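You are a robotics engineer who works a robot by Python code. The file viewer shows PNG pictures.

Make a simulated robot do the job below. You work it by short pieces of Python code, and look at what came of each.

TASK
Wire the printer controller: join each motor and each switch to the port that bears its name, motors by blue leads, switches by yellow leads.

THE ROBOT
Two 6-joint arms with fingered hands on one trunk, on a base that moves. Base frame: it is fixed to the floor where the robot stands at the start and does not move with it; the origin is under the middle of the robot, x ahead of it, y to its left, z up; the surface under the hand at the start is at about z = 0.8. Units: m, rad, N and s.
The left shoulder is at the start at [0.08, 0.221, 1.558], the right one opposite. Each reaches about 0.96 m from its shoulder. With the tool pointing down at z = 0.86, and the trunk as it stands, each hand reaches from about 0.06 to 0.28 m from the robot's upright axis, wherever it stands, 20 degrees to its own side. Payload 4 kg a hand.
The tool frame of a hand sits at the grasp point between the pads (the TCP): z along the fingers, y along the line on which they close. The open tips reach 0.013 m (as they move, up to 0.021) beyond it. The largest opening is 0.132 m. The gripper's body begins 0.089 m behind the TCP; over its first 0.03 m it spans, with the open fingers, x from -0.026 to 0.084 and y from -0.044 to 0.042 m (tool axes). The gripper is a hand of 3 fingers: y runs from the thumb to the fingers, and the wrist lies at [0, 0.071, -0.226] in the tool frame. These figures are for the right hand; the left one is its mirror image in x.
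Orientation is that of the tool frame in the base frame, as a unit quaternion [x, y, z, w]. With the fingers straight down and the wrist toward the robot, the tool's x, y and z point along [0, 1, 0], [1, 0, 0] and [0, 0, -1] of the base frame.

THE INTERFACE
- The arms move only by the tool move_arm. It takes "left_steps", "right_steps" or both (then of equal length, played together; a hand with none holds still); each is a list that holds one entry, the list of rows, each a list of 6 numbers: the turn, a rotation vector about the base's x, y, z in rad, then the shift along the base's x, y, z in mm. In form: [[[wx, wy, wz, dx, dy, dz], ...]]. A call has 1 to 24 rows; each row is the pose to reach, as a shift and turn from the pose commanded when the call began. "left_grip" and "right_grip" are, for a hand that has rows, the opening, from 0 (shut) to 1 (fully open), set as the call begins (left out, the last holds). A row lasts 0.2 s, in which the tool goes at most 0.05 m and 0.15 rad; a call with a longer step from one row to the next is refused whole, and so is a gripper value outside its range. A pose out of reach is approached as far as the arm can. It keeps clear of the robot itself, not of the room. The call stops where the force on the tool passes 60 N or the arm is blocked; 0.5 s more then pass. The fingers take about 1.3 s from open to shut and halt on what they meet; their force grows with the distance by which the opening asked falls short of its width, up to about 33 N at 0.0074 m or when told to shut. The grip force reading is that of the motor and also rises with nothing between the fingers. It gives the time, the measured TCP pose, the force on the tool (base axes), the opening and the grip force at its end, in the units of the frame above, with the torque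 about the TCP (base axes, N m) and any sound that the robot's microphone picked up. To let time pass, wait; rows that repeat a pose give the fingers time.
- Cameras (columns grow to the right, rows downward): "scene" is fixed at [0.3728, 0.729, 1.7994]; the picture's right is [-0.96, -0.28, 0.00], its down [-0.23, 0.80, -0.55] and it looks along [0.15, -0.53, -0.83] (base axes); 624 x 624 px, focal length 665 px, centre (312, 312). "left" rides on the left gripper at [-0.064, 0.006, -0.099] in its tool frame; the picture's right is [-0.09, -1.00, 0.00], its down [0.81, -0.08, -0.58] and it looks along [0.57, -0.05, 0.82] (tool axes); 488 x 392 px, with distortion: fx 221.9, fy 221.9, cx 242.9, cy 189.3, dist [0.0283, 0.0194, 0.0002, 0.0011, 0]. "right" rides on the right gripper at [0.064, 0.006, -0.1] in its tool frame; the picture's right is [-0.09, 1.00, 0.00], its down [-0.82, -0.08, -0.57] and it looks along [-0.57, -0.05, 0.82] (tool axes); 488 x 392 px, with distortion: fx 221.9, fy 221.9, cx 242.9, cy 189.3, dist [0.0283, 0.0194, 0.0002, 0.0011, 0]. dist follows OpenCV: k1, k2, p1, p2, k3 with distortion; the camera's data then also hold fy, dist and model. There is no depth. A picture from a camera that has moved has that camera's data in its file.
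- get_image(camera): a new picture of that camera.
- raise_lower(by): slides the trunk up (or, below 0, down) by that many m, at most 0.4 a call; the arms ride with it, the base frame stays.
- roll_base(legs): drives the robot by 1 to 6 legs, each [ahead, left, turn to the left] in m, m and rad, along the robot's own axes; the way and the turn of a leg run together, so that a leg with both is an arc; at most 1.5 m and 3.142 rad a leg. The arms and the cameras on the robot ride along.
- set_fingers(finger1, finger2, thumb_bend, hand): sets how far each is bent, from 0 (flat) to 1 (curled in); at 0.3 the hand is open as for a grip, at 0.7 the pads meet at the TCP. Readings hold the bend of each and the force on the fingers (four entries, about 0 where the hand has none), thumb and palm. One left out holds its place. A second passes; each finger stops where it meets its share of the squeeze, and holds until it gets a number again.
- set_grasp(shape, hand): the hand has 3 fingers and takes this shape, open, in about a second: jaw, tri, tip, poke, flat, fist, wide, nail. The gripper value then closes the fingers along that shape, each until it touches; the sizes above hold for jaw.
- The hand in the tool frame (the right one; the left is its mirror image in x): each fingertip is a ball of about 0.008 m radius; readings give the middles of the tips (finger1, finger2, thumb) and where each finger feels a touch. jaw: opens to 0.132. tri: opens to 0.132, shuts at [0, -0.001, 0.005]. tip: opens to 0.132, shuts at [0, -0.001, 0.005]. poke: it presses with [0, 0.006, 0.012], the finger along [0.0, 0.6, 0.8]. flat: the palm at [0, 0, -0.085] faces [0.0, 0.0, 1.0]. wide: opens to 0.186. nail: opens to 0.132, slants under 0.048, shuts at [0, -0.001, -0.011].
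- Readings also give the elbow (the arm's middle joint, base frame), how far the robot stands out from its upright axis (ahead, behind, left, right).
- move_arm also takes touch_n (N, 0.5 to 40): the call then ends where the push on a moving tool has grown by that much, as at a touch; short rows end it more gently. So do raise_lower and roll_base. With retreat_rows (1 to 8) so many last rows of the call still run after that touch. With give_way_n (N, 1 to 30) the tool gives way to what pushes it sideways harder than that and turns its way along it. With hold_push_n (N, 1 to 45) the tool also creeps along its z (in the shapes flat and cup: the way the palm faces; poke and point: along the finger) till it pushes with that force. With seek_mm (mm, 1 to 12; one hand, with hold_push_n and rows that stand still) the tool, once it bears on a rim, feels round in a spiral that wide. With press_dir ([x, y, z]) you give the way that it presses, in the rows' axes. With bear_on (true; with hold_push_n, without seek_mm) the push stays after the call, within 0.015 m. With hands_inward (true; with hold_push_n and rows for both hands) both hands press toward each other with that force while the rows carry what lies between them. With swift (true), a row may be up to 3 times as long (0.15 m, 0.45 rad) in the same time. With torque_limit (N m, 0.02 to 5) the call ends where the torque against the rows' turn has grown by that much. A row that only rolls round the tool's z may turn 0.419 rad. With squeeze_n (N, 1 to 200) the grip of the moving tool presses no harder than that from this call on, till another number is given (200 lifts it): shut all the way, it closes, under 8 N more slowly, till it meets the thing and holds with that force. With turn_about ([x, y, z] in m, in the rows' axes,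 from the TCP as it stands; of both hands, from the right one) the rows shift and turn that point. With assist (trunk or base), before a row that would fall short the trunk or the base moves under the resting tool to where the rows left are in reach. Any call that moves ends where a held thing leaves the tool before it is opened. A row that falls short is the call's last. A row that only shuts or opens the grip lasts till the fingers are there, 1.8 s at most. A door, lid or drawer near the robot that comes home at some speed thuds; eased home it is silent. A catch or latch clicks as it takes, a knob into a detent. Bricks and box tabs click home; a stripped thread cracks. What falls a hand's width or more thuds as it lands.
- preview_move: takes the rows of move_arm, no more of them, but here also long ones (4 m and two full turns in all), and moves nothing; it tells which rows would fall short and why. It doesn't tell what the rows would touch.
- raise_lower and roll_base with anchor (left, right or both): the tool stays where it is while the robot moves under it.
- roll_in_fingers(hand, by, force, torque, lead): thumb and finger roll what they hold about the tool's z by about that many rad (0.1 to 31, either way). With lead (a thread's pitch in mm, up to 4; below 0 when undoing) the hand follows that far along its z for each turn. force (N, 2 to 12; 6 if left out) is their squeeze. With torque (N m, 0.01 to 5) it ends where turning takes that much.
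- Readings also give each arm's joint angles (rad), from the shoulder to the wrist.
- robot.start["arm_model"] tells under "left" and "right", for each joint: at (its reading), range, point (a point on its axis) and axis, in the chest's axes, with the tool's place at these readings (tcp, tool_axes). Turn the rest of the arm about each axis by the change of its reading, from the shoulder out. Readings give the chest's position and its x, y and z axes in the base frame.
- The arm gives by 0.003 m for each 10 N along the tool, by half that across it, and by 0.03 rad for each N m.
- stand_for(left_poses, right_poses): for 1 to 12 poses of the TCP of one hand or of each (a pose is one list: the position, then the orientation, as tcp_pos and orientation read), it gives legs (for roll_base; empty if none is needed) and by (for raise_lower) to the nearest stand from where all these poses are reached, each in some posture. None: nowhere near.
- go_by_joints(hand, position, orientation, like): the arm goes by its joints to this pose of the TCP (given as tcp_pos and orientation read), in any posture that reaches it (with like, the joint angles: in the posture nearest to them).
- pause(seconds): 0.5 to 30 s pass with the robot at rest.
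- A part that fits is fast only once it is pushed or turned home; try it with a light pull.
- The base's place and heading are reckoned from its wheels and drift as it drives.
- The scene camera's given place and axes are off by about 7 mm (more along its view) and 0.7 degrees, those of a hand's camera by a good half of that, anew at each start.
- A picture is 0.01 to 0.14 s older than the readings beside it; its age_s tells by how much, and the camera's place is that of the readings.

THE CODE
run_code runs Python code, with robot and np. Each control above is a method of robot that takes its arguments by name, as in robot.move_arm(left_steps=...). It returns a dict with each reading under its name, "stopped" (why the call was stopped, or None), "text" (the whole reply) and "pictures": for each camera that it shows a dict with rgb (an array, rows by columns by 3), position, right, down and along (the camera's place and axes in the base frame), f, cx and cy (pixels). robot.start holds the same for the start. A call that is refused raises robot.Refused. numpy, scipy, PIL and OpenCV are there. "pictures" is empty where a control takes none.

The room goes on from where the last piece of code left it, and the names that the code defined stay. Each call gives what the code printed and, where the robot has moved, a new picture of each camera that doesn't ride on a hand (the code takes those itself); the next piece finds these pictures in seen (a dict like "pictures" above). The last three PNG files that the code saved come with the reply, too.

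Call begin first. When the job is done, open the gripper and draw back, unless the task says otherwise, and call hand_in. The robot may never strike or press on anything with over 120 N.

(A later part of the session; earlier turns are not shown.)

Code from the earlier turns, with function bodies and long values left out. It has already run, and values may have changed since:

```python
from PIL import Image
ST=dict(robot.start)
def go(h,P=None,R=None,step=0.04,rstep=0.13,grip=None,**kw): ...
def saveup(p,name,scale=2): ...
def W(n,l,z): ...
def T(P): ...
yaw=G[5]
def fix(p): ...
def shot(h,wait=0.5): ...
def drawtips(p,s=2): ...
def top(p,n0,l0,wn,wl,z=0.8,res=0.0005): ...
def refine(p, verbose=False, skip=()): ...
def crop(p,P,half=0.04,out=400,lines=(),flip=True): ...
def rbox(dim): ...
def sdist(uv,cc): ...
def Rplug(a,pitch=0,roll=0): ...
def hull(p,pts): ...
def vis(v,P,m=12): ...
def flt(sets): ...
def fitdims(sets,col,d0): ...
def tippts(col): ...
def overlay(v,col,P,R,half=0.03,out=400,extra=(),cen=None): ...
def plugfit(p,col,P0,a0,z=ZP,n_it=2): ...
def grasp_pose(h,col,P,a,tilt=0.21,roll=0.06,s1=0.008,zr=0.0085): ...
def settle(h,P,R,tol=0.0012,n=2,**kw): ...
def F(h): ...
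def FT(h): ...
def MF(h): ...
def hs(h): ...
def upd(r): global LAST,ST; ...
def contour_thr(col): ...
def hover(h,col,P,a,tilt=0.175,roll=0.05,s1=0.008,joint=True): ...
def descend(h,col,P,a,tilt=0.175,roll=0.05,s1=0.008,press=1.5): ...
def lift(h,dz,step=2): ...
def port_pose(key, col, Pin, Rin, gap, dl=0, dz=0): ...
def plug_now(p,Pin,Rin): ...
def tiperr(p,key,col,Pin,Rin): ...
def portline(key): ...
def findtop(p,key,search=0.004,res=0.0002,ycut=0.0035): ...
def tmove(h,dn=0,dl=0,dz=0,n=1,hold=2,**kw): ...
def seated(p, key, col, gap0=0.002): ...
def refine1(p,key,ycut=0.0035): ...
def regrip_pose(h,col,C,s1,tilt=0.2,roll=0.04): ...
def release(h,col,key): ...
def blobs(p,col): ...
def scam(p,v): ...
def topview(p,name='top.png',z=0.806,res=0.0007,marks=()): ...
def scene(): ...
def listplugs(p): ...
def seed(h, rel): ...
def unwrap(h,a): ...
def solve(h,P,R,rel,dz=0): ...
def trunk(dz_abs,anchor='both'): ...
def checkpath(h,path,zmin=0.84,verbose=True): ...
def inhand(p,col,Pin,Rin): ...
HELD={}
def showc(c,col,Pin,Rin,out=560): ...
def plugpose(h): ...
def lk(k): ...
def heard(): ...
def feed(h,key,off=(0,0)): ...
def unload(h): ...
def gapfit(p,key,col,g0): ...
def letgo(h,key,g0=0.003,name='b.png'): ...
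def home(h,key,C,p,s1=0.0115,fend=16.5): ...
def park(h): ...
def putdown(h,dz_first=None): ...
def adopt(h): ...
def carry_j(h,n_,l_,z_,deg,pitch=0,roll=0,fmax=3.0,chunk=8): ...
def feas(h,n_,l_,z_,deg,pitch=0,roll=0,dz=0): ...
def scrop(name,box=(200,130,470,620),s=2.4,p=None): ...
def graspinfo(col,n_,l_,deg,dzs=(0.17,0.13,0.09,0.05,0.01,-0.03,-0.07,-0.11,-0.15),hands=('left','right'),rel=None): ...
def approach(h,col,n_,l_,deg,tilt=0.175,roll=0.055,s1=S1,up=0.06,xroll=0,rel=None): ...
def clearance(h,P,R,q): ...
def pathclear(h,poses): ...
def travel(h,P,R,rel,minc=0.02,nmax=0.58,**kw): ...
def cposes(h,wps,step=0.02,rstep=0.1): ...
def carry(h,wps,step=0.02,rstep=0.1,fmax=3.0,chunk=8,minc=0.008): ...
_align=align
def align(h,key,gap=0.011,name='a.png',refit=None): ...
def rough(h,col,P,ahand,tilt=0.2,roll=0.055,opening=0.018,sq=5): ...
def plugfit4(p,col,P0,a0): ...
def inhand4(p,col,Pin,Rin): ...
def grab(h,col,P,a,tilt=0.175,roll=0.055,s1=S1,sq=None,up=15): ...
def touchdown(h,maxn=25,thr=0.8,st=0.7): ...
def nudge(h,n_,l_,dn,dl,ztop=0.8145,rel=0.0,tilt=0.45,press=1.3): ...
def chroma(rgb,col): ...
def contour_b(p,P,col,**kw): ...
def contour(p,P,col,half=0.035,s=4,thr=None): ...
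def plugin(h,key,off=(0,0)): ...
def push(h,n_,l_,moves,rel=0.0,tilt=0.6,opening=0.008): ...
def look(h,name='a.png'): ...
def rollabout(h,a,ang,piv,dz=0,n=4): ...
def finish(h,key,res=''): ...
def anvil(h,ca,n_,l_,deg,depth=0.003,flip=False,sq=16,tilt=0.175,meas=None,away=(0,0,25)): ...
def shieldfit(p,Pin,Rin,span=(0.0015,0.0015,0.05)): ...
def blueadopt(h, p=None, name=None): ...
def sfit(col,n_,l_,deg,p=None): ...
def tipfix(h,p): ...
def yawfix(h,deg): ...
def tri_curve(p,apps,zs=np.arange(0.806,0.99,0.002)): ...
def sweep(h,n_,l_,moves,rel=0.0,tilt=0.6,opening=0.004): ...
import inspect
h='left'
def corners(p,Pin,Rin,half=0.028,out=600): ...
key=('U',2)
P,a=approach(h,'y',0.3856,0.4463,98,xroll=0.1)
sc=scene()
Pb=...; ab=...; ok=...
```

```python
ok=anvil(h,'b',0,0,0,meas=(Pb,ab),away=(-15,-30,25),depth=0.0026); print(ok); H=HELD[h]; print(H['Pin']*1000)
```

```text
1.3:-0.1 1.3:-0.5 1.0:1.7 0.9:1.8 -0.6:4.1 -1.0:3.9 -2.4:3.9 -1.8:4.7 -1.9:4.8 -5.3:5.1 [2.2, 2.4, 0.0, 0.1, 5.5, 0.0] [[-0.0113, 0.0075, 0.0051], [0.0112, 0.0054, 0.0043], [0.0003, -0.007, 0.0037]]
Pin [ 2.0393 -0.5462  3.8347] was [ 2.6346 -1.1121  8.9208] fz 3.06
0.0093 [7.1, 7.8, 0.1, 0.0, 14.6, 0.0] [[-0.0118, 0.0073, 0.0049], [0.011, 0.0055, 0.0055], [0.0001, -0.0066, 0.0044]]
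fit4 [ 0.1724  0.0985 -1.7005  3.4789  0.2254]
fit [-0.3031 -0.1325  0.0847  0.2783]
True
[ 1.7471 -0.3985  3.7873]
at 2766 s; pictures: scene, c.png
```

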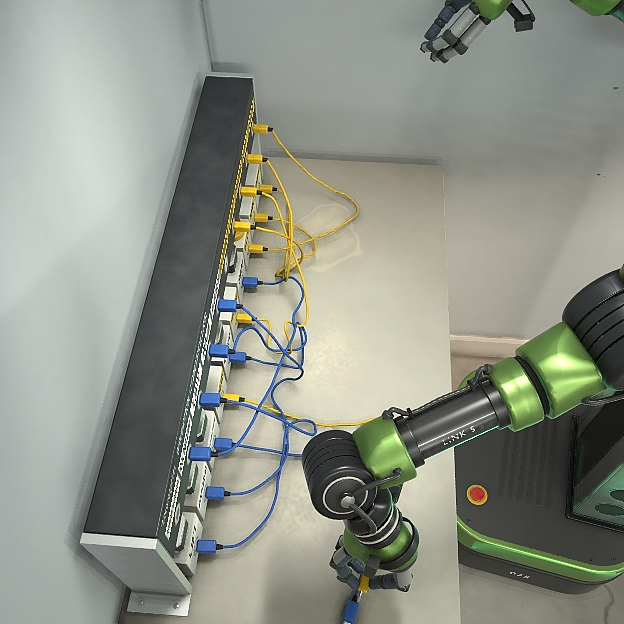

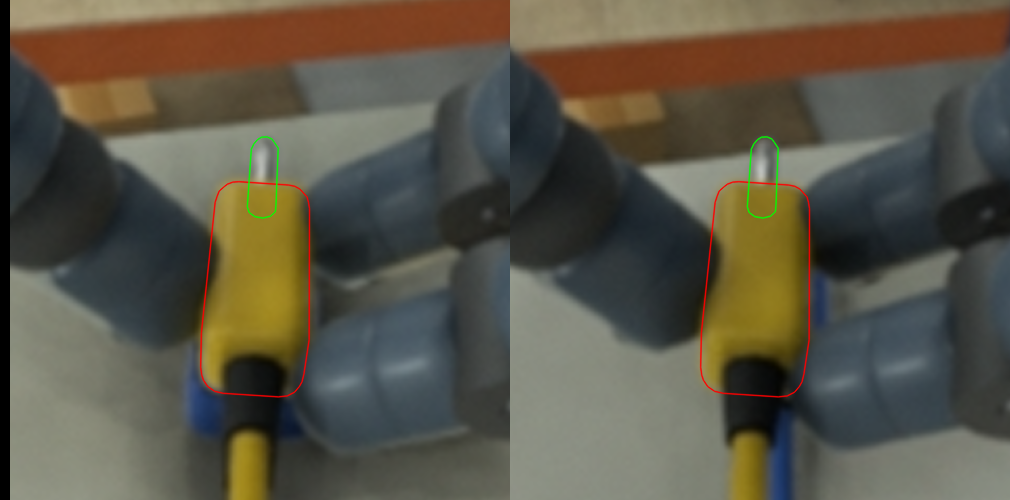

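```python
H['rel']=np.radians(74.6); cur=ST['chest position'][2]-1.41
print([feas(h,0.684,0.019,0.979,0,dz=d-cur) for d in (0.17,0.15,0.12,0.09)],cur)
wps=[(0.44,0.39,0.895,55,0,-15),(0.45,0.30,0.94,30,0,-12),(0.47,0.19,0.975,10,0,-5),(0.51,0.08,0.99,0,0,0)]
print([feas(h,*w) for w in wps])
ok=carry(h,wps,step=0.014,chunk=4)
p=look(h); sc=scene(); topview(sc)
```

```text
[np.float64(0.44), np.float64(0.38), np.float64(0.3), np.float64(0.23)] 0.15870000000000006
[np.float64(0.47), np.float64(0.42), np.float64(0.28), np.float64(0.17)]
carried; joint margin 0.17, clearance 0.091 table, max force 1.5
in hand [-0.4348  0.0425 -7.5373  0.6532] [6.9, 7.8, 0.0, 0.0, 14.9, 0.0] 0.0093
at 2777 s; pictures: scene, a.png, top.png
```

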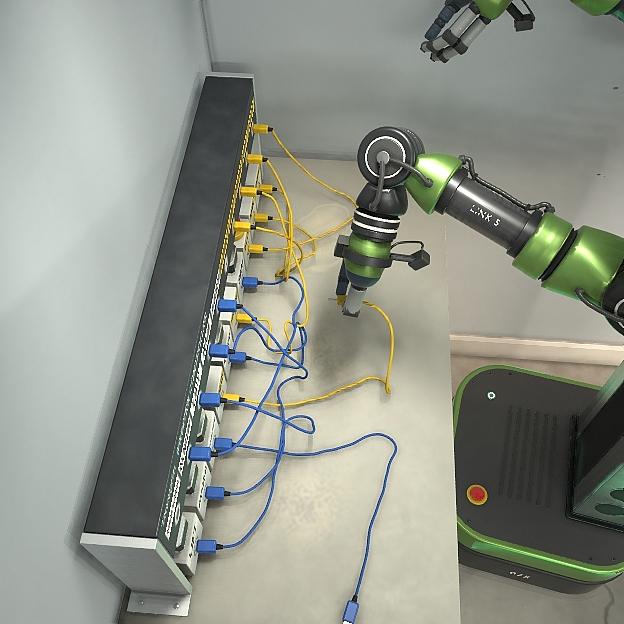

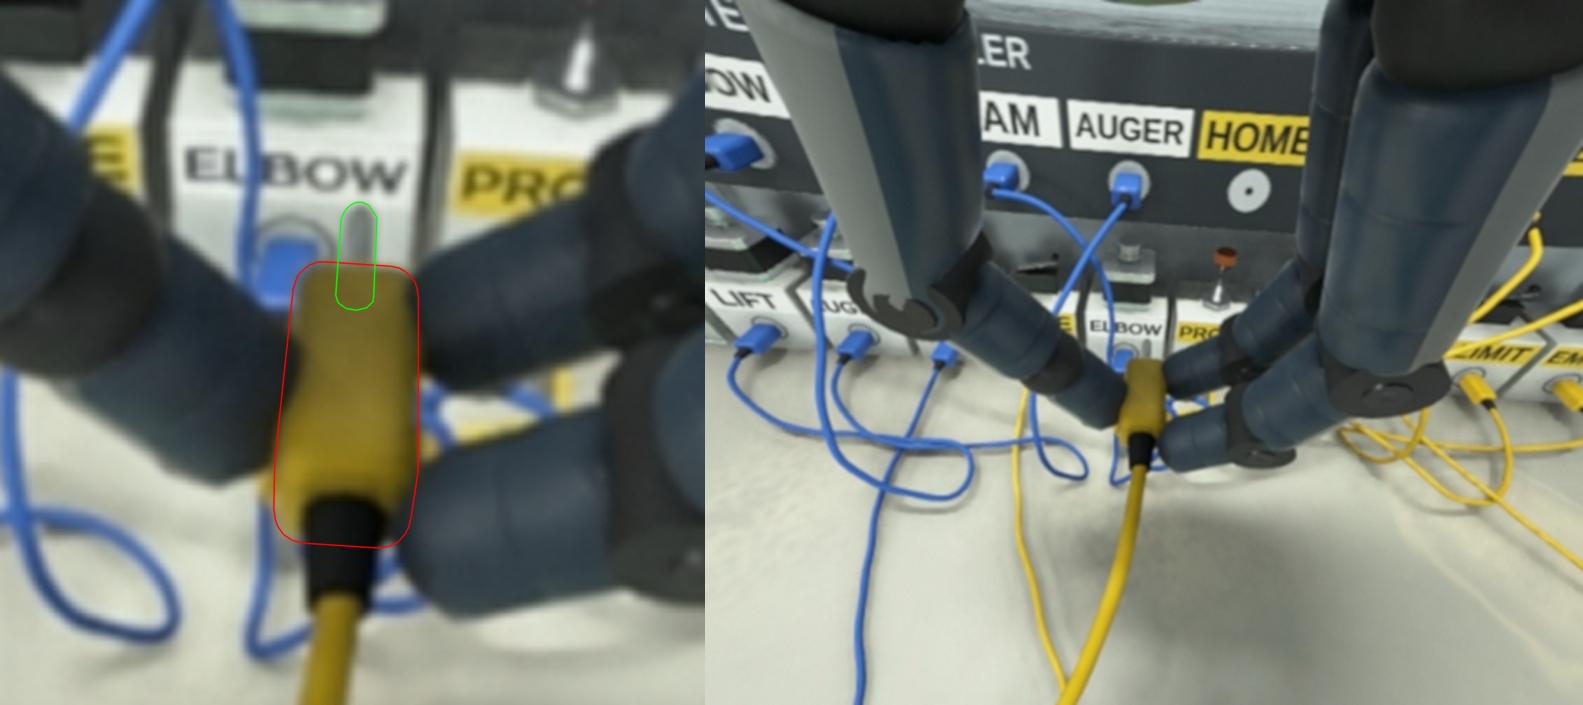

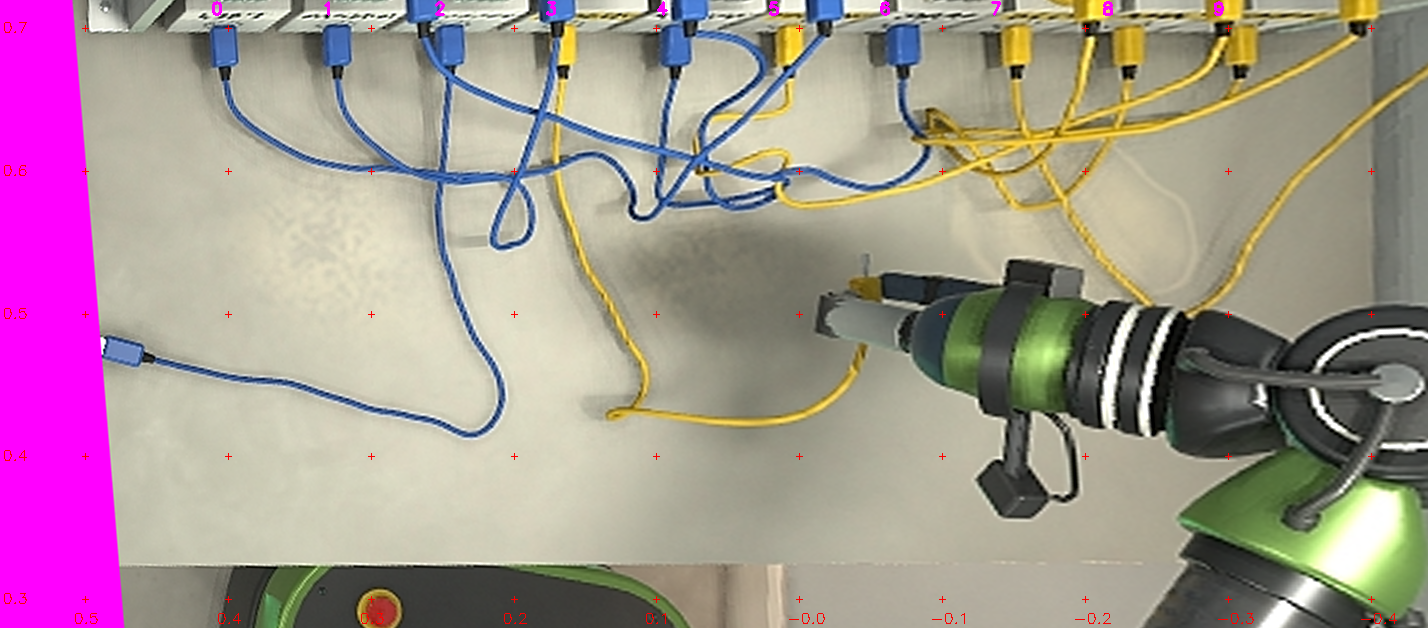

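```python
ok=carry(h,[(0.57,0.03,0.988,0,0,0),(0.61,0.019,0.983,0,0,0),(0.645,0.019,0.98,0,0,0)],step=0.012,chunk=4)
upd(robot.pause(seconds=0.6)); print(T(MF(h))); p=look(h,'b.png')
key=('U',5); p=_align(h,key,refit=False)
```

```text
carried; joint margin 0.17, clearance 0.036 panel, max force 1.2
[ 0.0734 -0.4114 -0.14  ]
in hand [0.3758 0.2347 2.0221 0.3072] [6.9, 7.8, 0.0, 0.1, 14.8, 0.1] 0.0093
in-hand fit [0.1  0.31 1.71 0.29] at pick [-0.   -0.    0.    0.28]
tip [-9.9667  0.3676  1.8684] [-0.1132 -0.3016 -0.4403] 0.96340793 [-0.0001 -0.0007 -0.0003]
at 2787 s; pictures: scene, b.png, a.png
```

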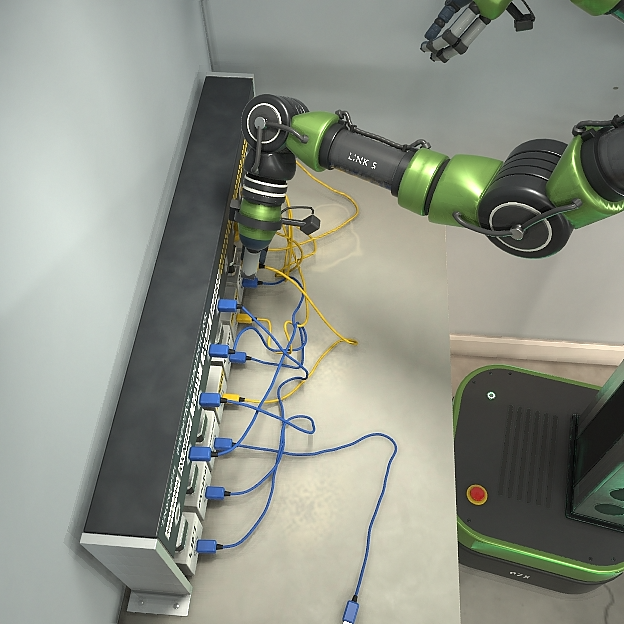

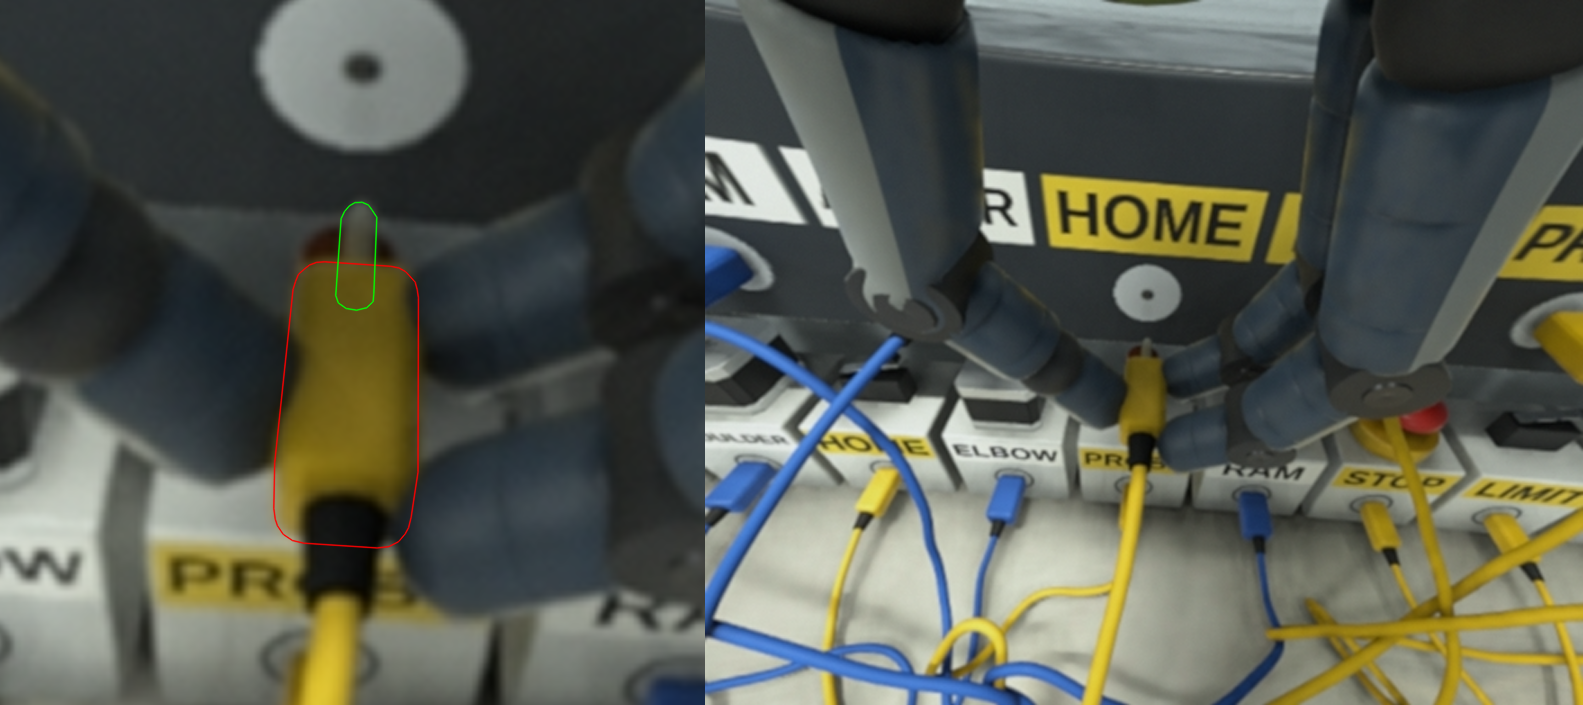

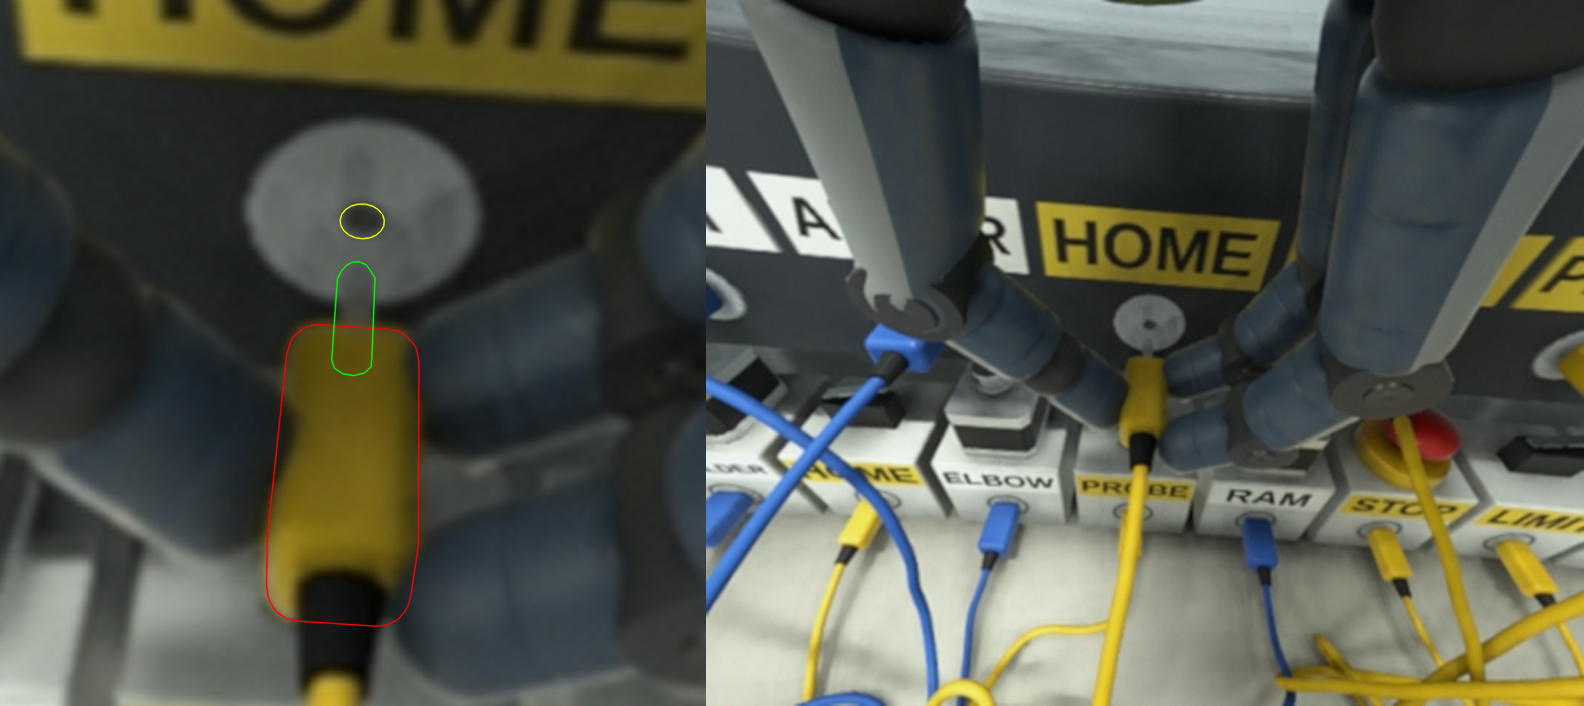

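```python
print(plugin(h,key))
```

```text
tip [-8.  -0.9 -0.4] [-0.1  0.3  0.1] 0.9592994
tip [-5.8  0.7  0. ] 0.9579695
deep -1:-0.2 0:0.2 1:0.1 2:0.7 3:1.1 4:2.4 5:3.1 6:4.2(-0.2,1.5) 7:4.6(-1.2,1.2) 8:3.7 9:4.3 10:5.2 11:6.3 12:7.0(-0.8,2.1) 13:8.9(-1.2,2.1) 14:11.3(-0.6,3.3) 15:11.6(-1.1,2.0) 16:10.7(-0.7,1.5) tcp n 0.6807 [7.7, 10.6, 0.1, 0.0, 15.4, 0.0]
in hand now [-2.7  0.3  2.1  0.6]
gap,lat [3.2 0.2] 0.36 0.9650973
regrip corr [-0.6  0.8 -0.1]
[8.3, 10.7, 0.1, 0.0, 19.4, 0.1] [-0.1 -0.3  0. ]
>>> heard: snap
snap 1.6 4.7 6.9 8.7* 9.2 9.6 11.9 12.5 14.1 15.7(0.1,2.0) 17.9(-0.1,2.4) tcp n 0.6738 [9.2, 12.0, 0.0, 0.1, 21.3, 0.0]
gap,lat [ 0.2 -0.6] 0.24 0.9560609
True
at 2827 s; pictures: scene, b.png
```

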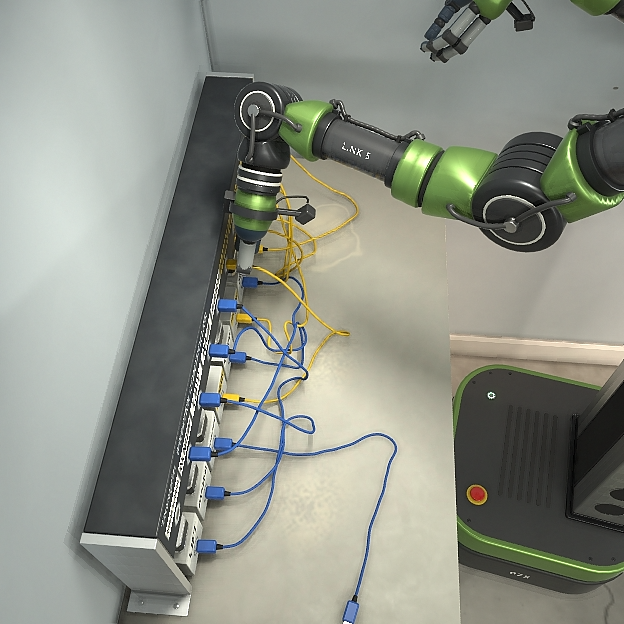

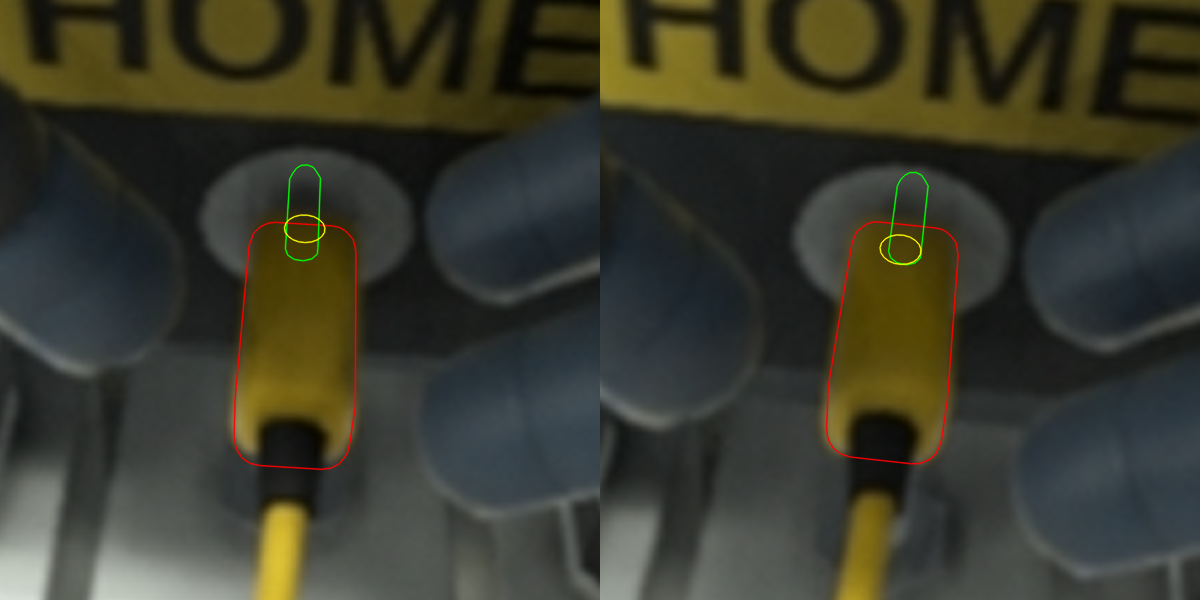

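```python
tmove(h,-5,0,18,n=3,hold=0); tmove(h,-25,0,18,n=3,hold=0); tmove(h,-75,0,15,n=4,hold=0)
go(h,W(0.52,0.40,1.03),step=0.03)
sc=scene(); ms=sfit('b',0.4744,0.4745,74)
P,a=approach(h,'b',*T(ms[0])[:2],np.degrees(ms[1]-yaw),xroll=0.05)
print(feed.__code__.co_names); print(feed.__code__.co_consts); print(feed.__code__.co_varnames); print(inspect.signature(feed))
```

```text
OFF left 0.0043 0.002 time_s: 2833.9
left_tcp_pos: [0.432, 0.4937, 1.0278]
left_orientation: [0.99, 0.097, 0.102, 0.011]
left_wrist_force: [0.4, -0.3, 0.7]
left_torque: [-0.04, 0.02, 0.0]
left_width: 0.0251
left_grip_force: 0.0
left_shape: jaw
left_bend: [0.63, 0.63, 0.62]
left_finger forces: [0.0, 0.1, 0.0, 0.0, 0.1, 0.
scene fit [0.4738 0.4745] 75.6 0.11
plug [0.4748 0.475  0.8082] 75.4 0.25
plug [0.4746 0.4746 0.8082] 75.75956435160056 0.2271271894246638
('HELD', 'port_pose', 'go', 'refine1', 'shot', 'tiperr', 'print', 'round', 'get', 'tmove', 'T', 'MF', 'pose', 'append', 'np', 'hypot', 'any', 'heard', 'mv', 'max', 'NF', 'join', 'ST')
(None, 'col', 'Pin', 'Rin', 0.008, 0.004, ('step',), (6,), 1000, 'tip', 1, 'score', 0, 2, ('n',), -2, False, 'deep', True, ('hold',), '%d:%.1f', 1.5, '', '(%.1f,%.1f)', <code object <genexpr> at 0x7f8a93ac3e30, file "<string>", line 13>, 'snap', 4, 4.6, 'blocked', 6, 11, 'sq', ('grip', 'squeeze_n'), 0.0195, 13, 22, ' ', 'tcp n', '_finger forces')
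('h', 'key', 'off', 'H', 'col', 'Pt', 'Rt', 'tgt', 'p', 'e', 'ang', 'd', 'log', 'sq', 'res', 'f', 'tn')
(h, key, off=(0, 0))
at 2840 s; pictures: scene, a.png
```

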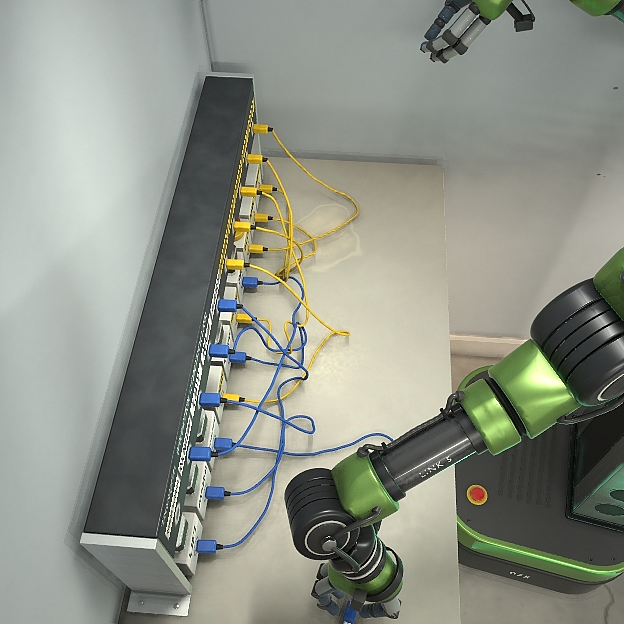

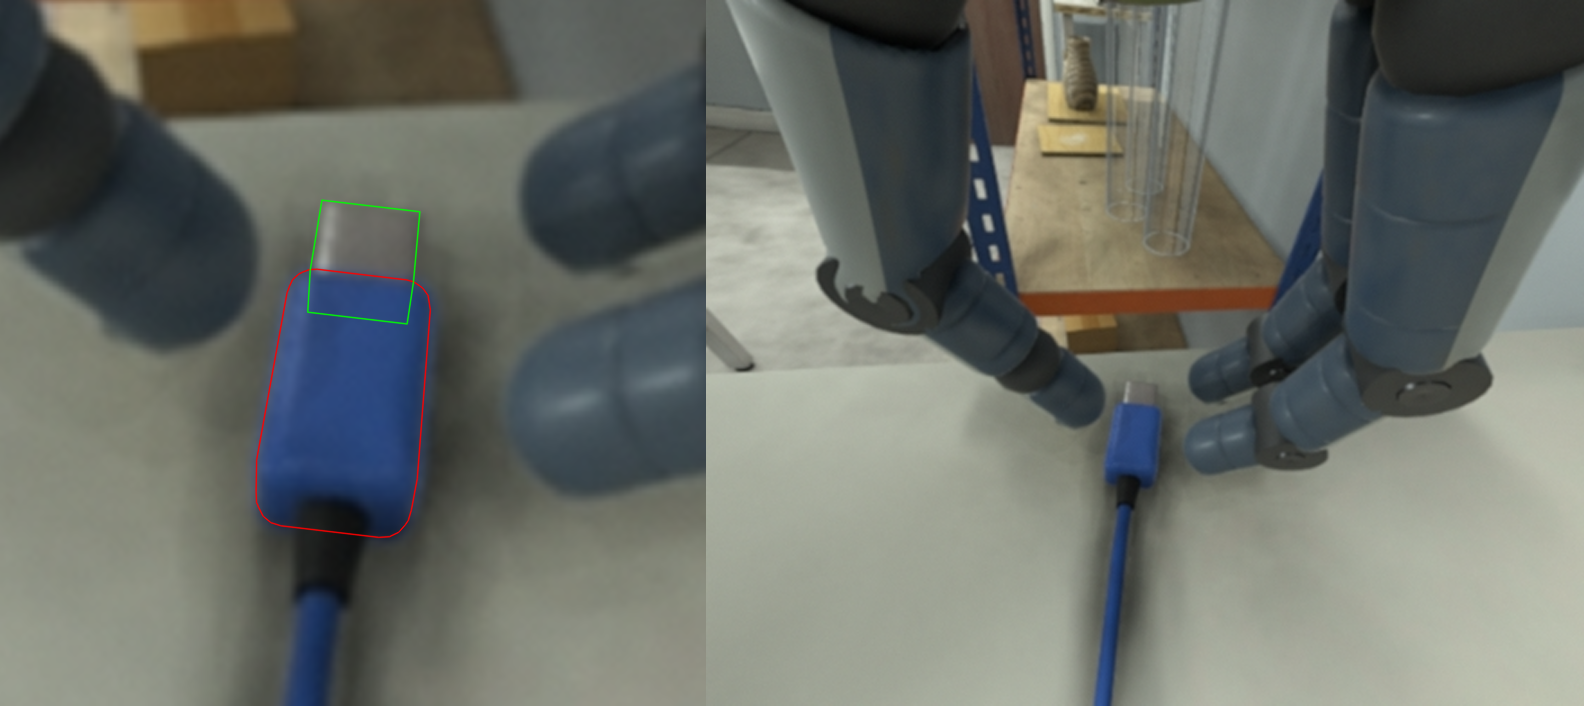

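```python
ok=grab(h,'b',P,a,up=22); print(ok)
if ok:
    adopt(h); H=HELD[h]; H['rel']=np.radians(75.7); print(H['Pin']*1000)
    p=look(h)
```

```text
down: z-err 0.3 [0.1, 0.1, 0.0, 0.0, 2.2, 0.0] [None, None, [-0.005, -0.0219, 0.0149]]
Pin [ 3.3205 -1.1456  9.4541] off [ 1.4735  0.0272 -0.7122] dyaw -1.1 pitch 2.3 0.21
Pin [ 1.6325 -0.6361  8.6949] pitch 3.4 [0.0, 0.0, 0.0, 0.0, 1.6, 0.0]
0.0139 [2.5, 2.7, 0.0, 0.0, 5.1, 0.0] [[-0.0115, 0.0084, 0.0046], [0.0109, 0.0072, 0.0049], [0.0004, -0.0093, 0.0039]]
moved in hand [0.0348 0.4436 2.6224 0.7659 0.117 ]
True
[ 1.6213 -1.074   8.671 ]
in hand [ 0.0308 -0.0057 -0.0427  0.1383] [2.4, 2.7, 0.0, 0.1, 5.0, 0.0] 0.0139
at 2855 s; pictures: scene, b.png, a.png
```

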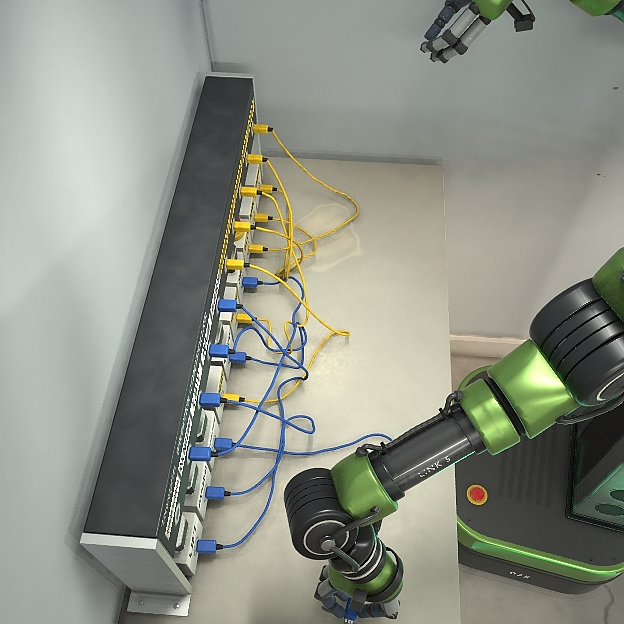

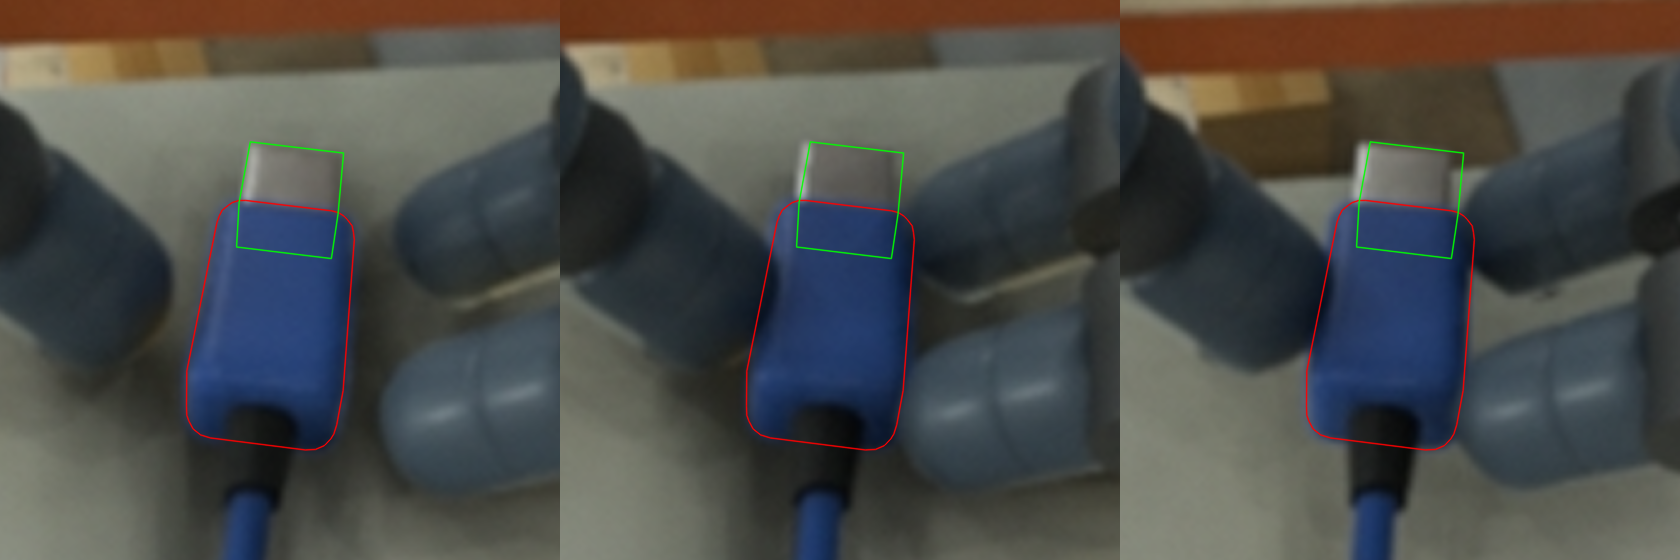

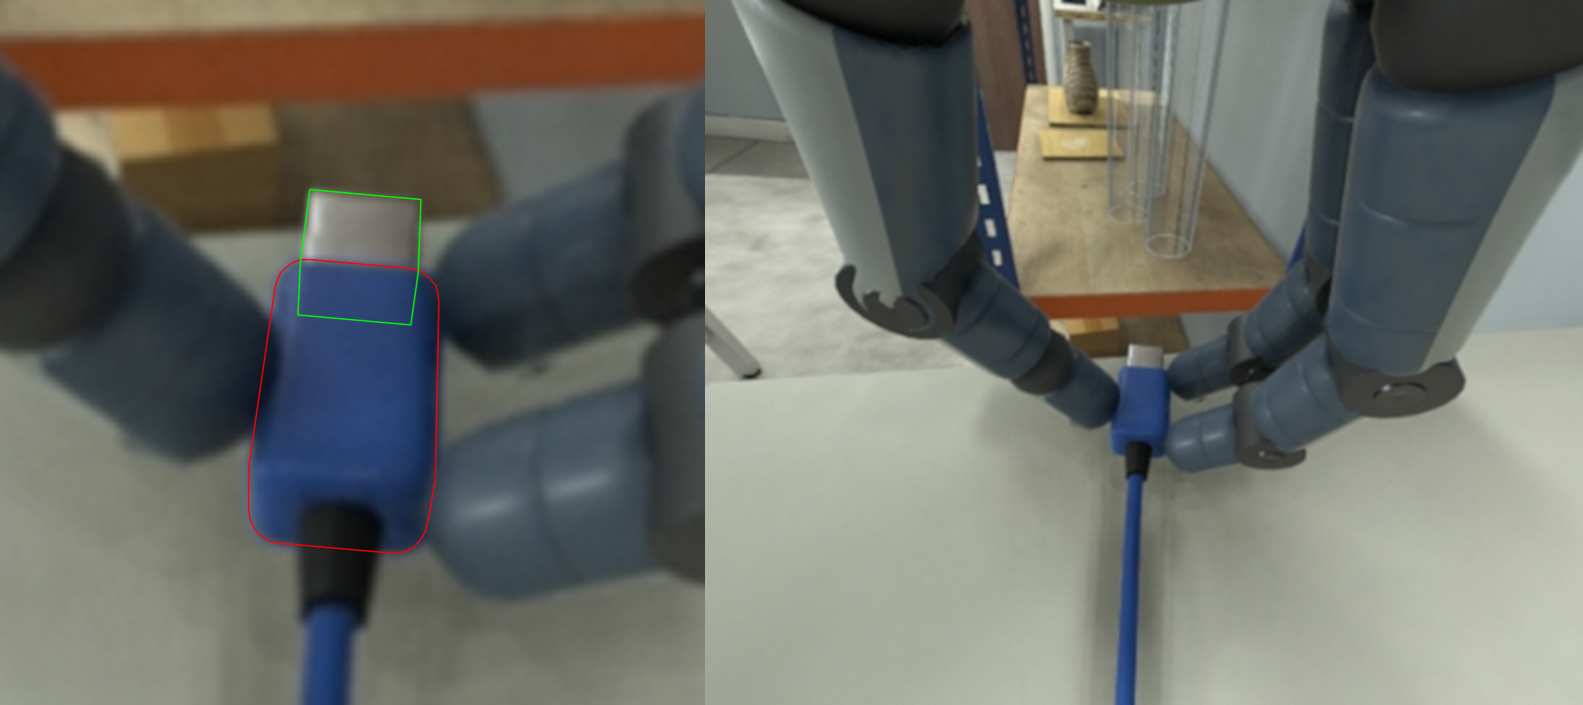

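```python
ims=[]
for wp in [(0.525,0.45,0.838,52,0,0),(0.56,0.43,0.848,25,0,0),(0.575,0.415,0.89,10,0,0),(0.59,0.408,0.93,0,0,0)]:
    ok=carry(h,[wp],step=0.008,chunk=5,fmax=2.2); upd(robot.pause(seconds=0.5)); p=shot(h)
    x=inhand4(p,'b',H['Pin'],H['Rin'])[1]; print(T(MF(h)),x,ST['left_finger forces'],ST['left_width'],LAST.get('left_touch'))
    ims.append(corners(p,H['Pin'],H['Rin'],out=450))
    if not ok or abs(x[3])>9 or abs(x[2])>6 or abs(x[0])>2: break
Image.fromarray(np.hstack(ims)).save('a.png'); saveup(p,'b.png')
```

```text
carried; joint margin 0.41, clearance 0.063 table, max force 0.6
[ 0.3438  0.1985 -0.09  ] [ 0.128  -0.0074 -0.3165 -1.9882  0.2309] [2.4, 2.7, 0.0, 0.0, 5.1, 0.0] 0.0139 [[-0.0126, 0.008, 0.0048], [0.0109, 0.0068, 0.0046], [0.0004, -0.0086, 0.0038]]
carried; joint margin 0.58, clearance 0.072 table, max force 0.4
[-0.5471  0.2787 -0.2   ] [-0.0281 -0.4811 -0.4462 -2.8169  0.2691] [2.3, 2.8, 0.1, 0.0, 5.1, 0.1] 0.013 [[-0.0121, 0.0086, 0.0056], [0.0109, 0.0082, 0.0054], [0.0001, -0.0098, 0.0048]]
carried; joint margin 0.77, clearance 0.088 table, max force 0.8
[ 0.1295 -0.0148 -0.07  ] [-0.0875 -0.4887  0.1843 -2.9526  0.2893] [2.3, 2.8, 0.1, 0.0, 5.1, 0.1] 0.013 [[-0.0116, 0.0077, 0.0048], [0.0106, 0.0074, 0.0047], [0.0005, -0.0088, 0.0056]]
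carried; joint margin 0.80, clearance 0.090 panel, max force 0.7
[-0.2448 -0.0546 -0.1   ] [-0.4168 -0.1098  0.9911  1.9995  0.2304] [2.7, 2.6, 0.1, 0.0, 5.2, 0.1] 0.0125 [[-0.0115, 0.0086, 0.0049], [0.0113, 0.0082, 0.0064], [-0.0001, -0.0093, 0.0054]]
at 2868 s; pictures: scene, a.png, b.png
```

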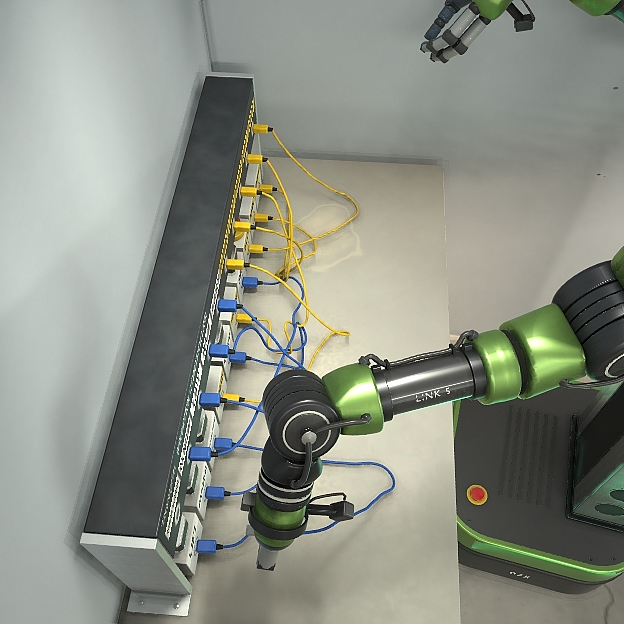

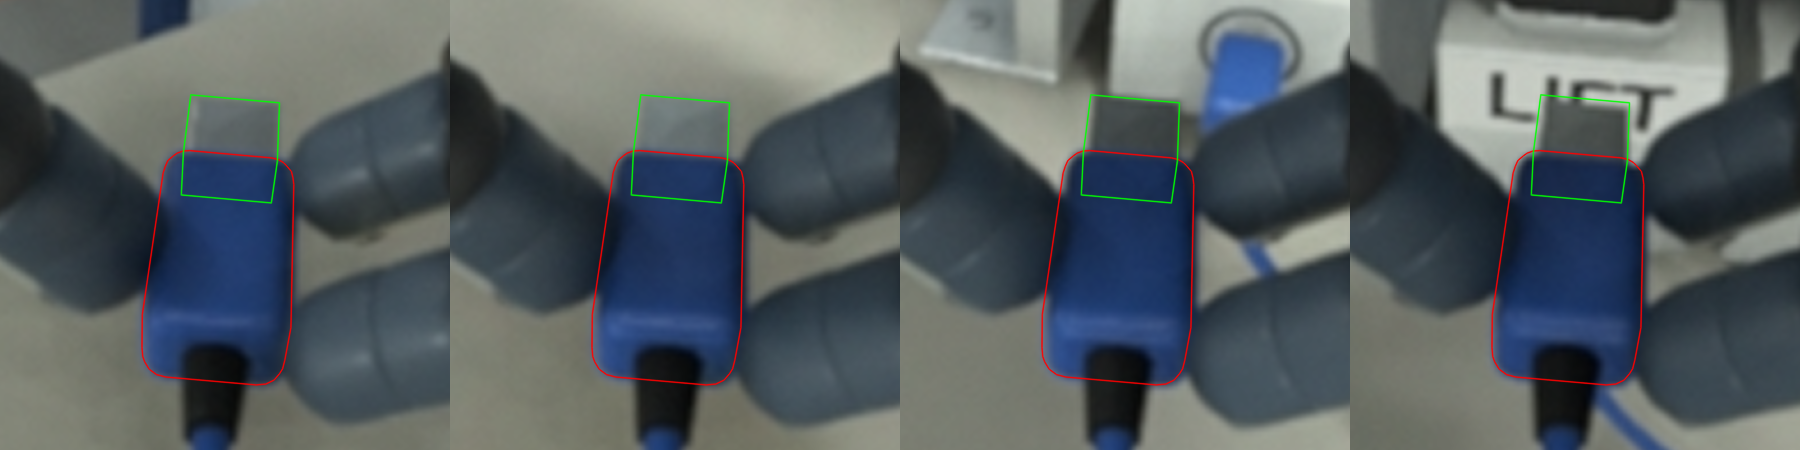

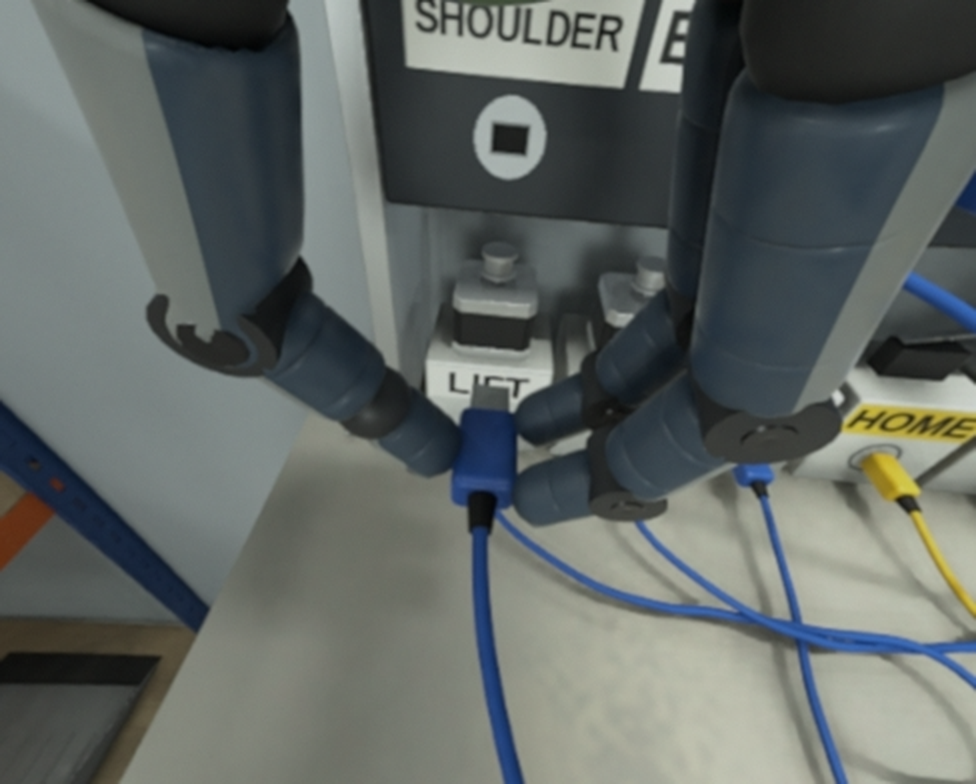

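```python
ok=carry(h,[(0.615,0.408,0.972,0,0,0),(0.645,0.408,0.98,0,0,0)],step=0.008,chunk=5,fmax=2.2)
upd(robot.pause(seconds=0.6)); print(T(MF(h))); p=look(h,'b.png')
r4=inhand4(p,'b',H['Pin'],H['Rin']); print(r4[1]); print(shieldfit(p,H['Pin'],H['Rin']))
Image.fromarray(np.hstack([corners(H['ref'],H['Pin'],H['Rin']),corners(p,H['Pin'],H['Rin']),corners(p,*r4[0])])).save('a.png')
```

```text
carried; joint margin 0.70, clearance 0.036 panel, max force 1.1
[-0.077  0.076 -0.34 ]
in hand [-0.4372 -0.2354 -0.1491  0.1579] [2.6, 2.9, 0.0, 0.0, 5.5, 0.0] 0.0127
[-0.4002 -0.2361 -0.1459  0.6916  0.1581]
(np.float32(24.810066), np.float64(-0.00025), np.float64(-0.0002999999999999999))
at 2872 s; pictures: scene, b.png, a.png
```

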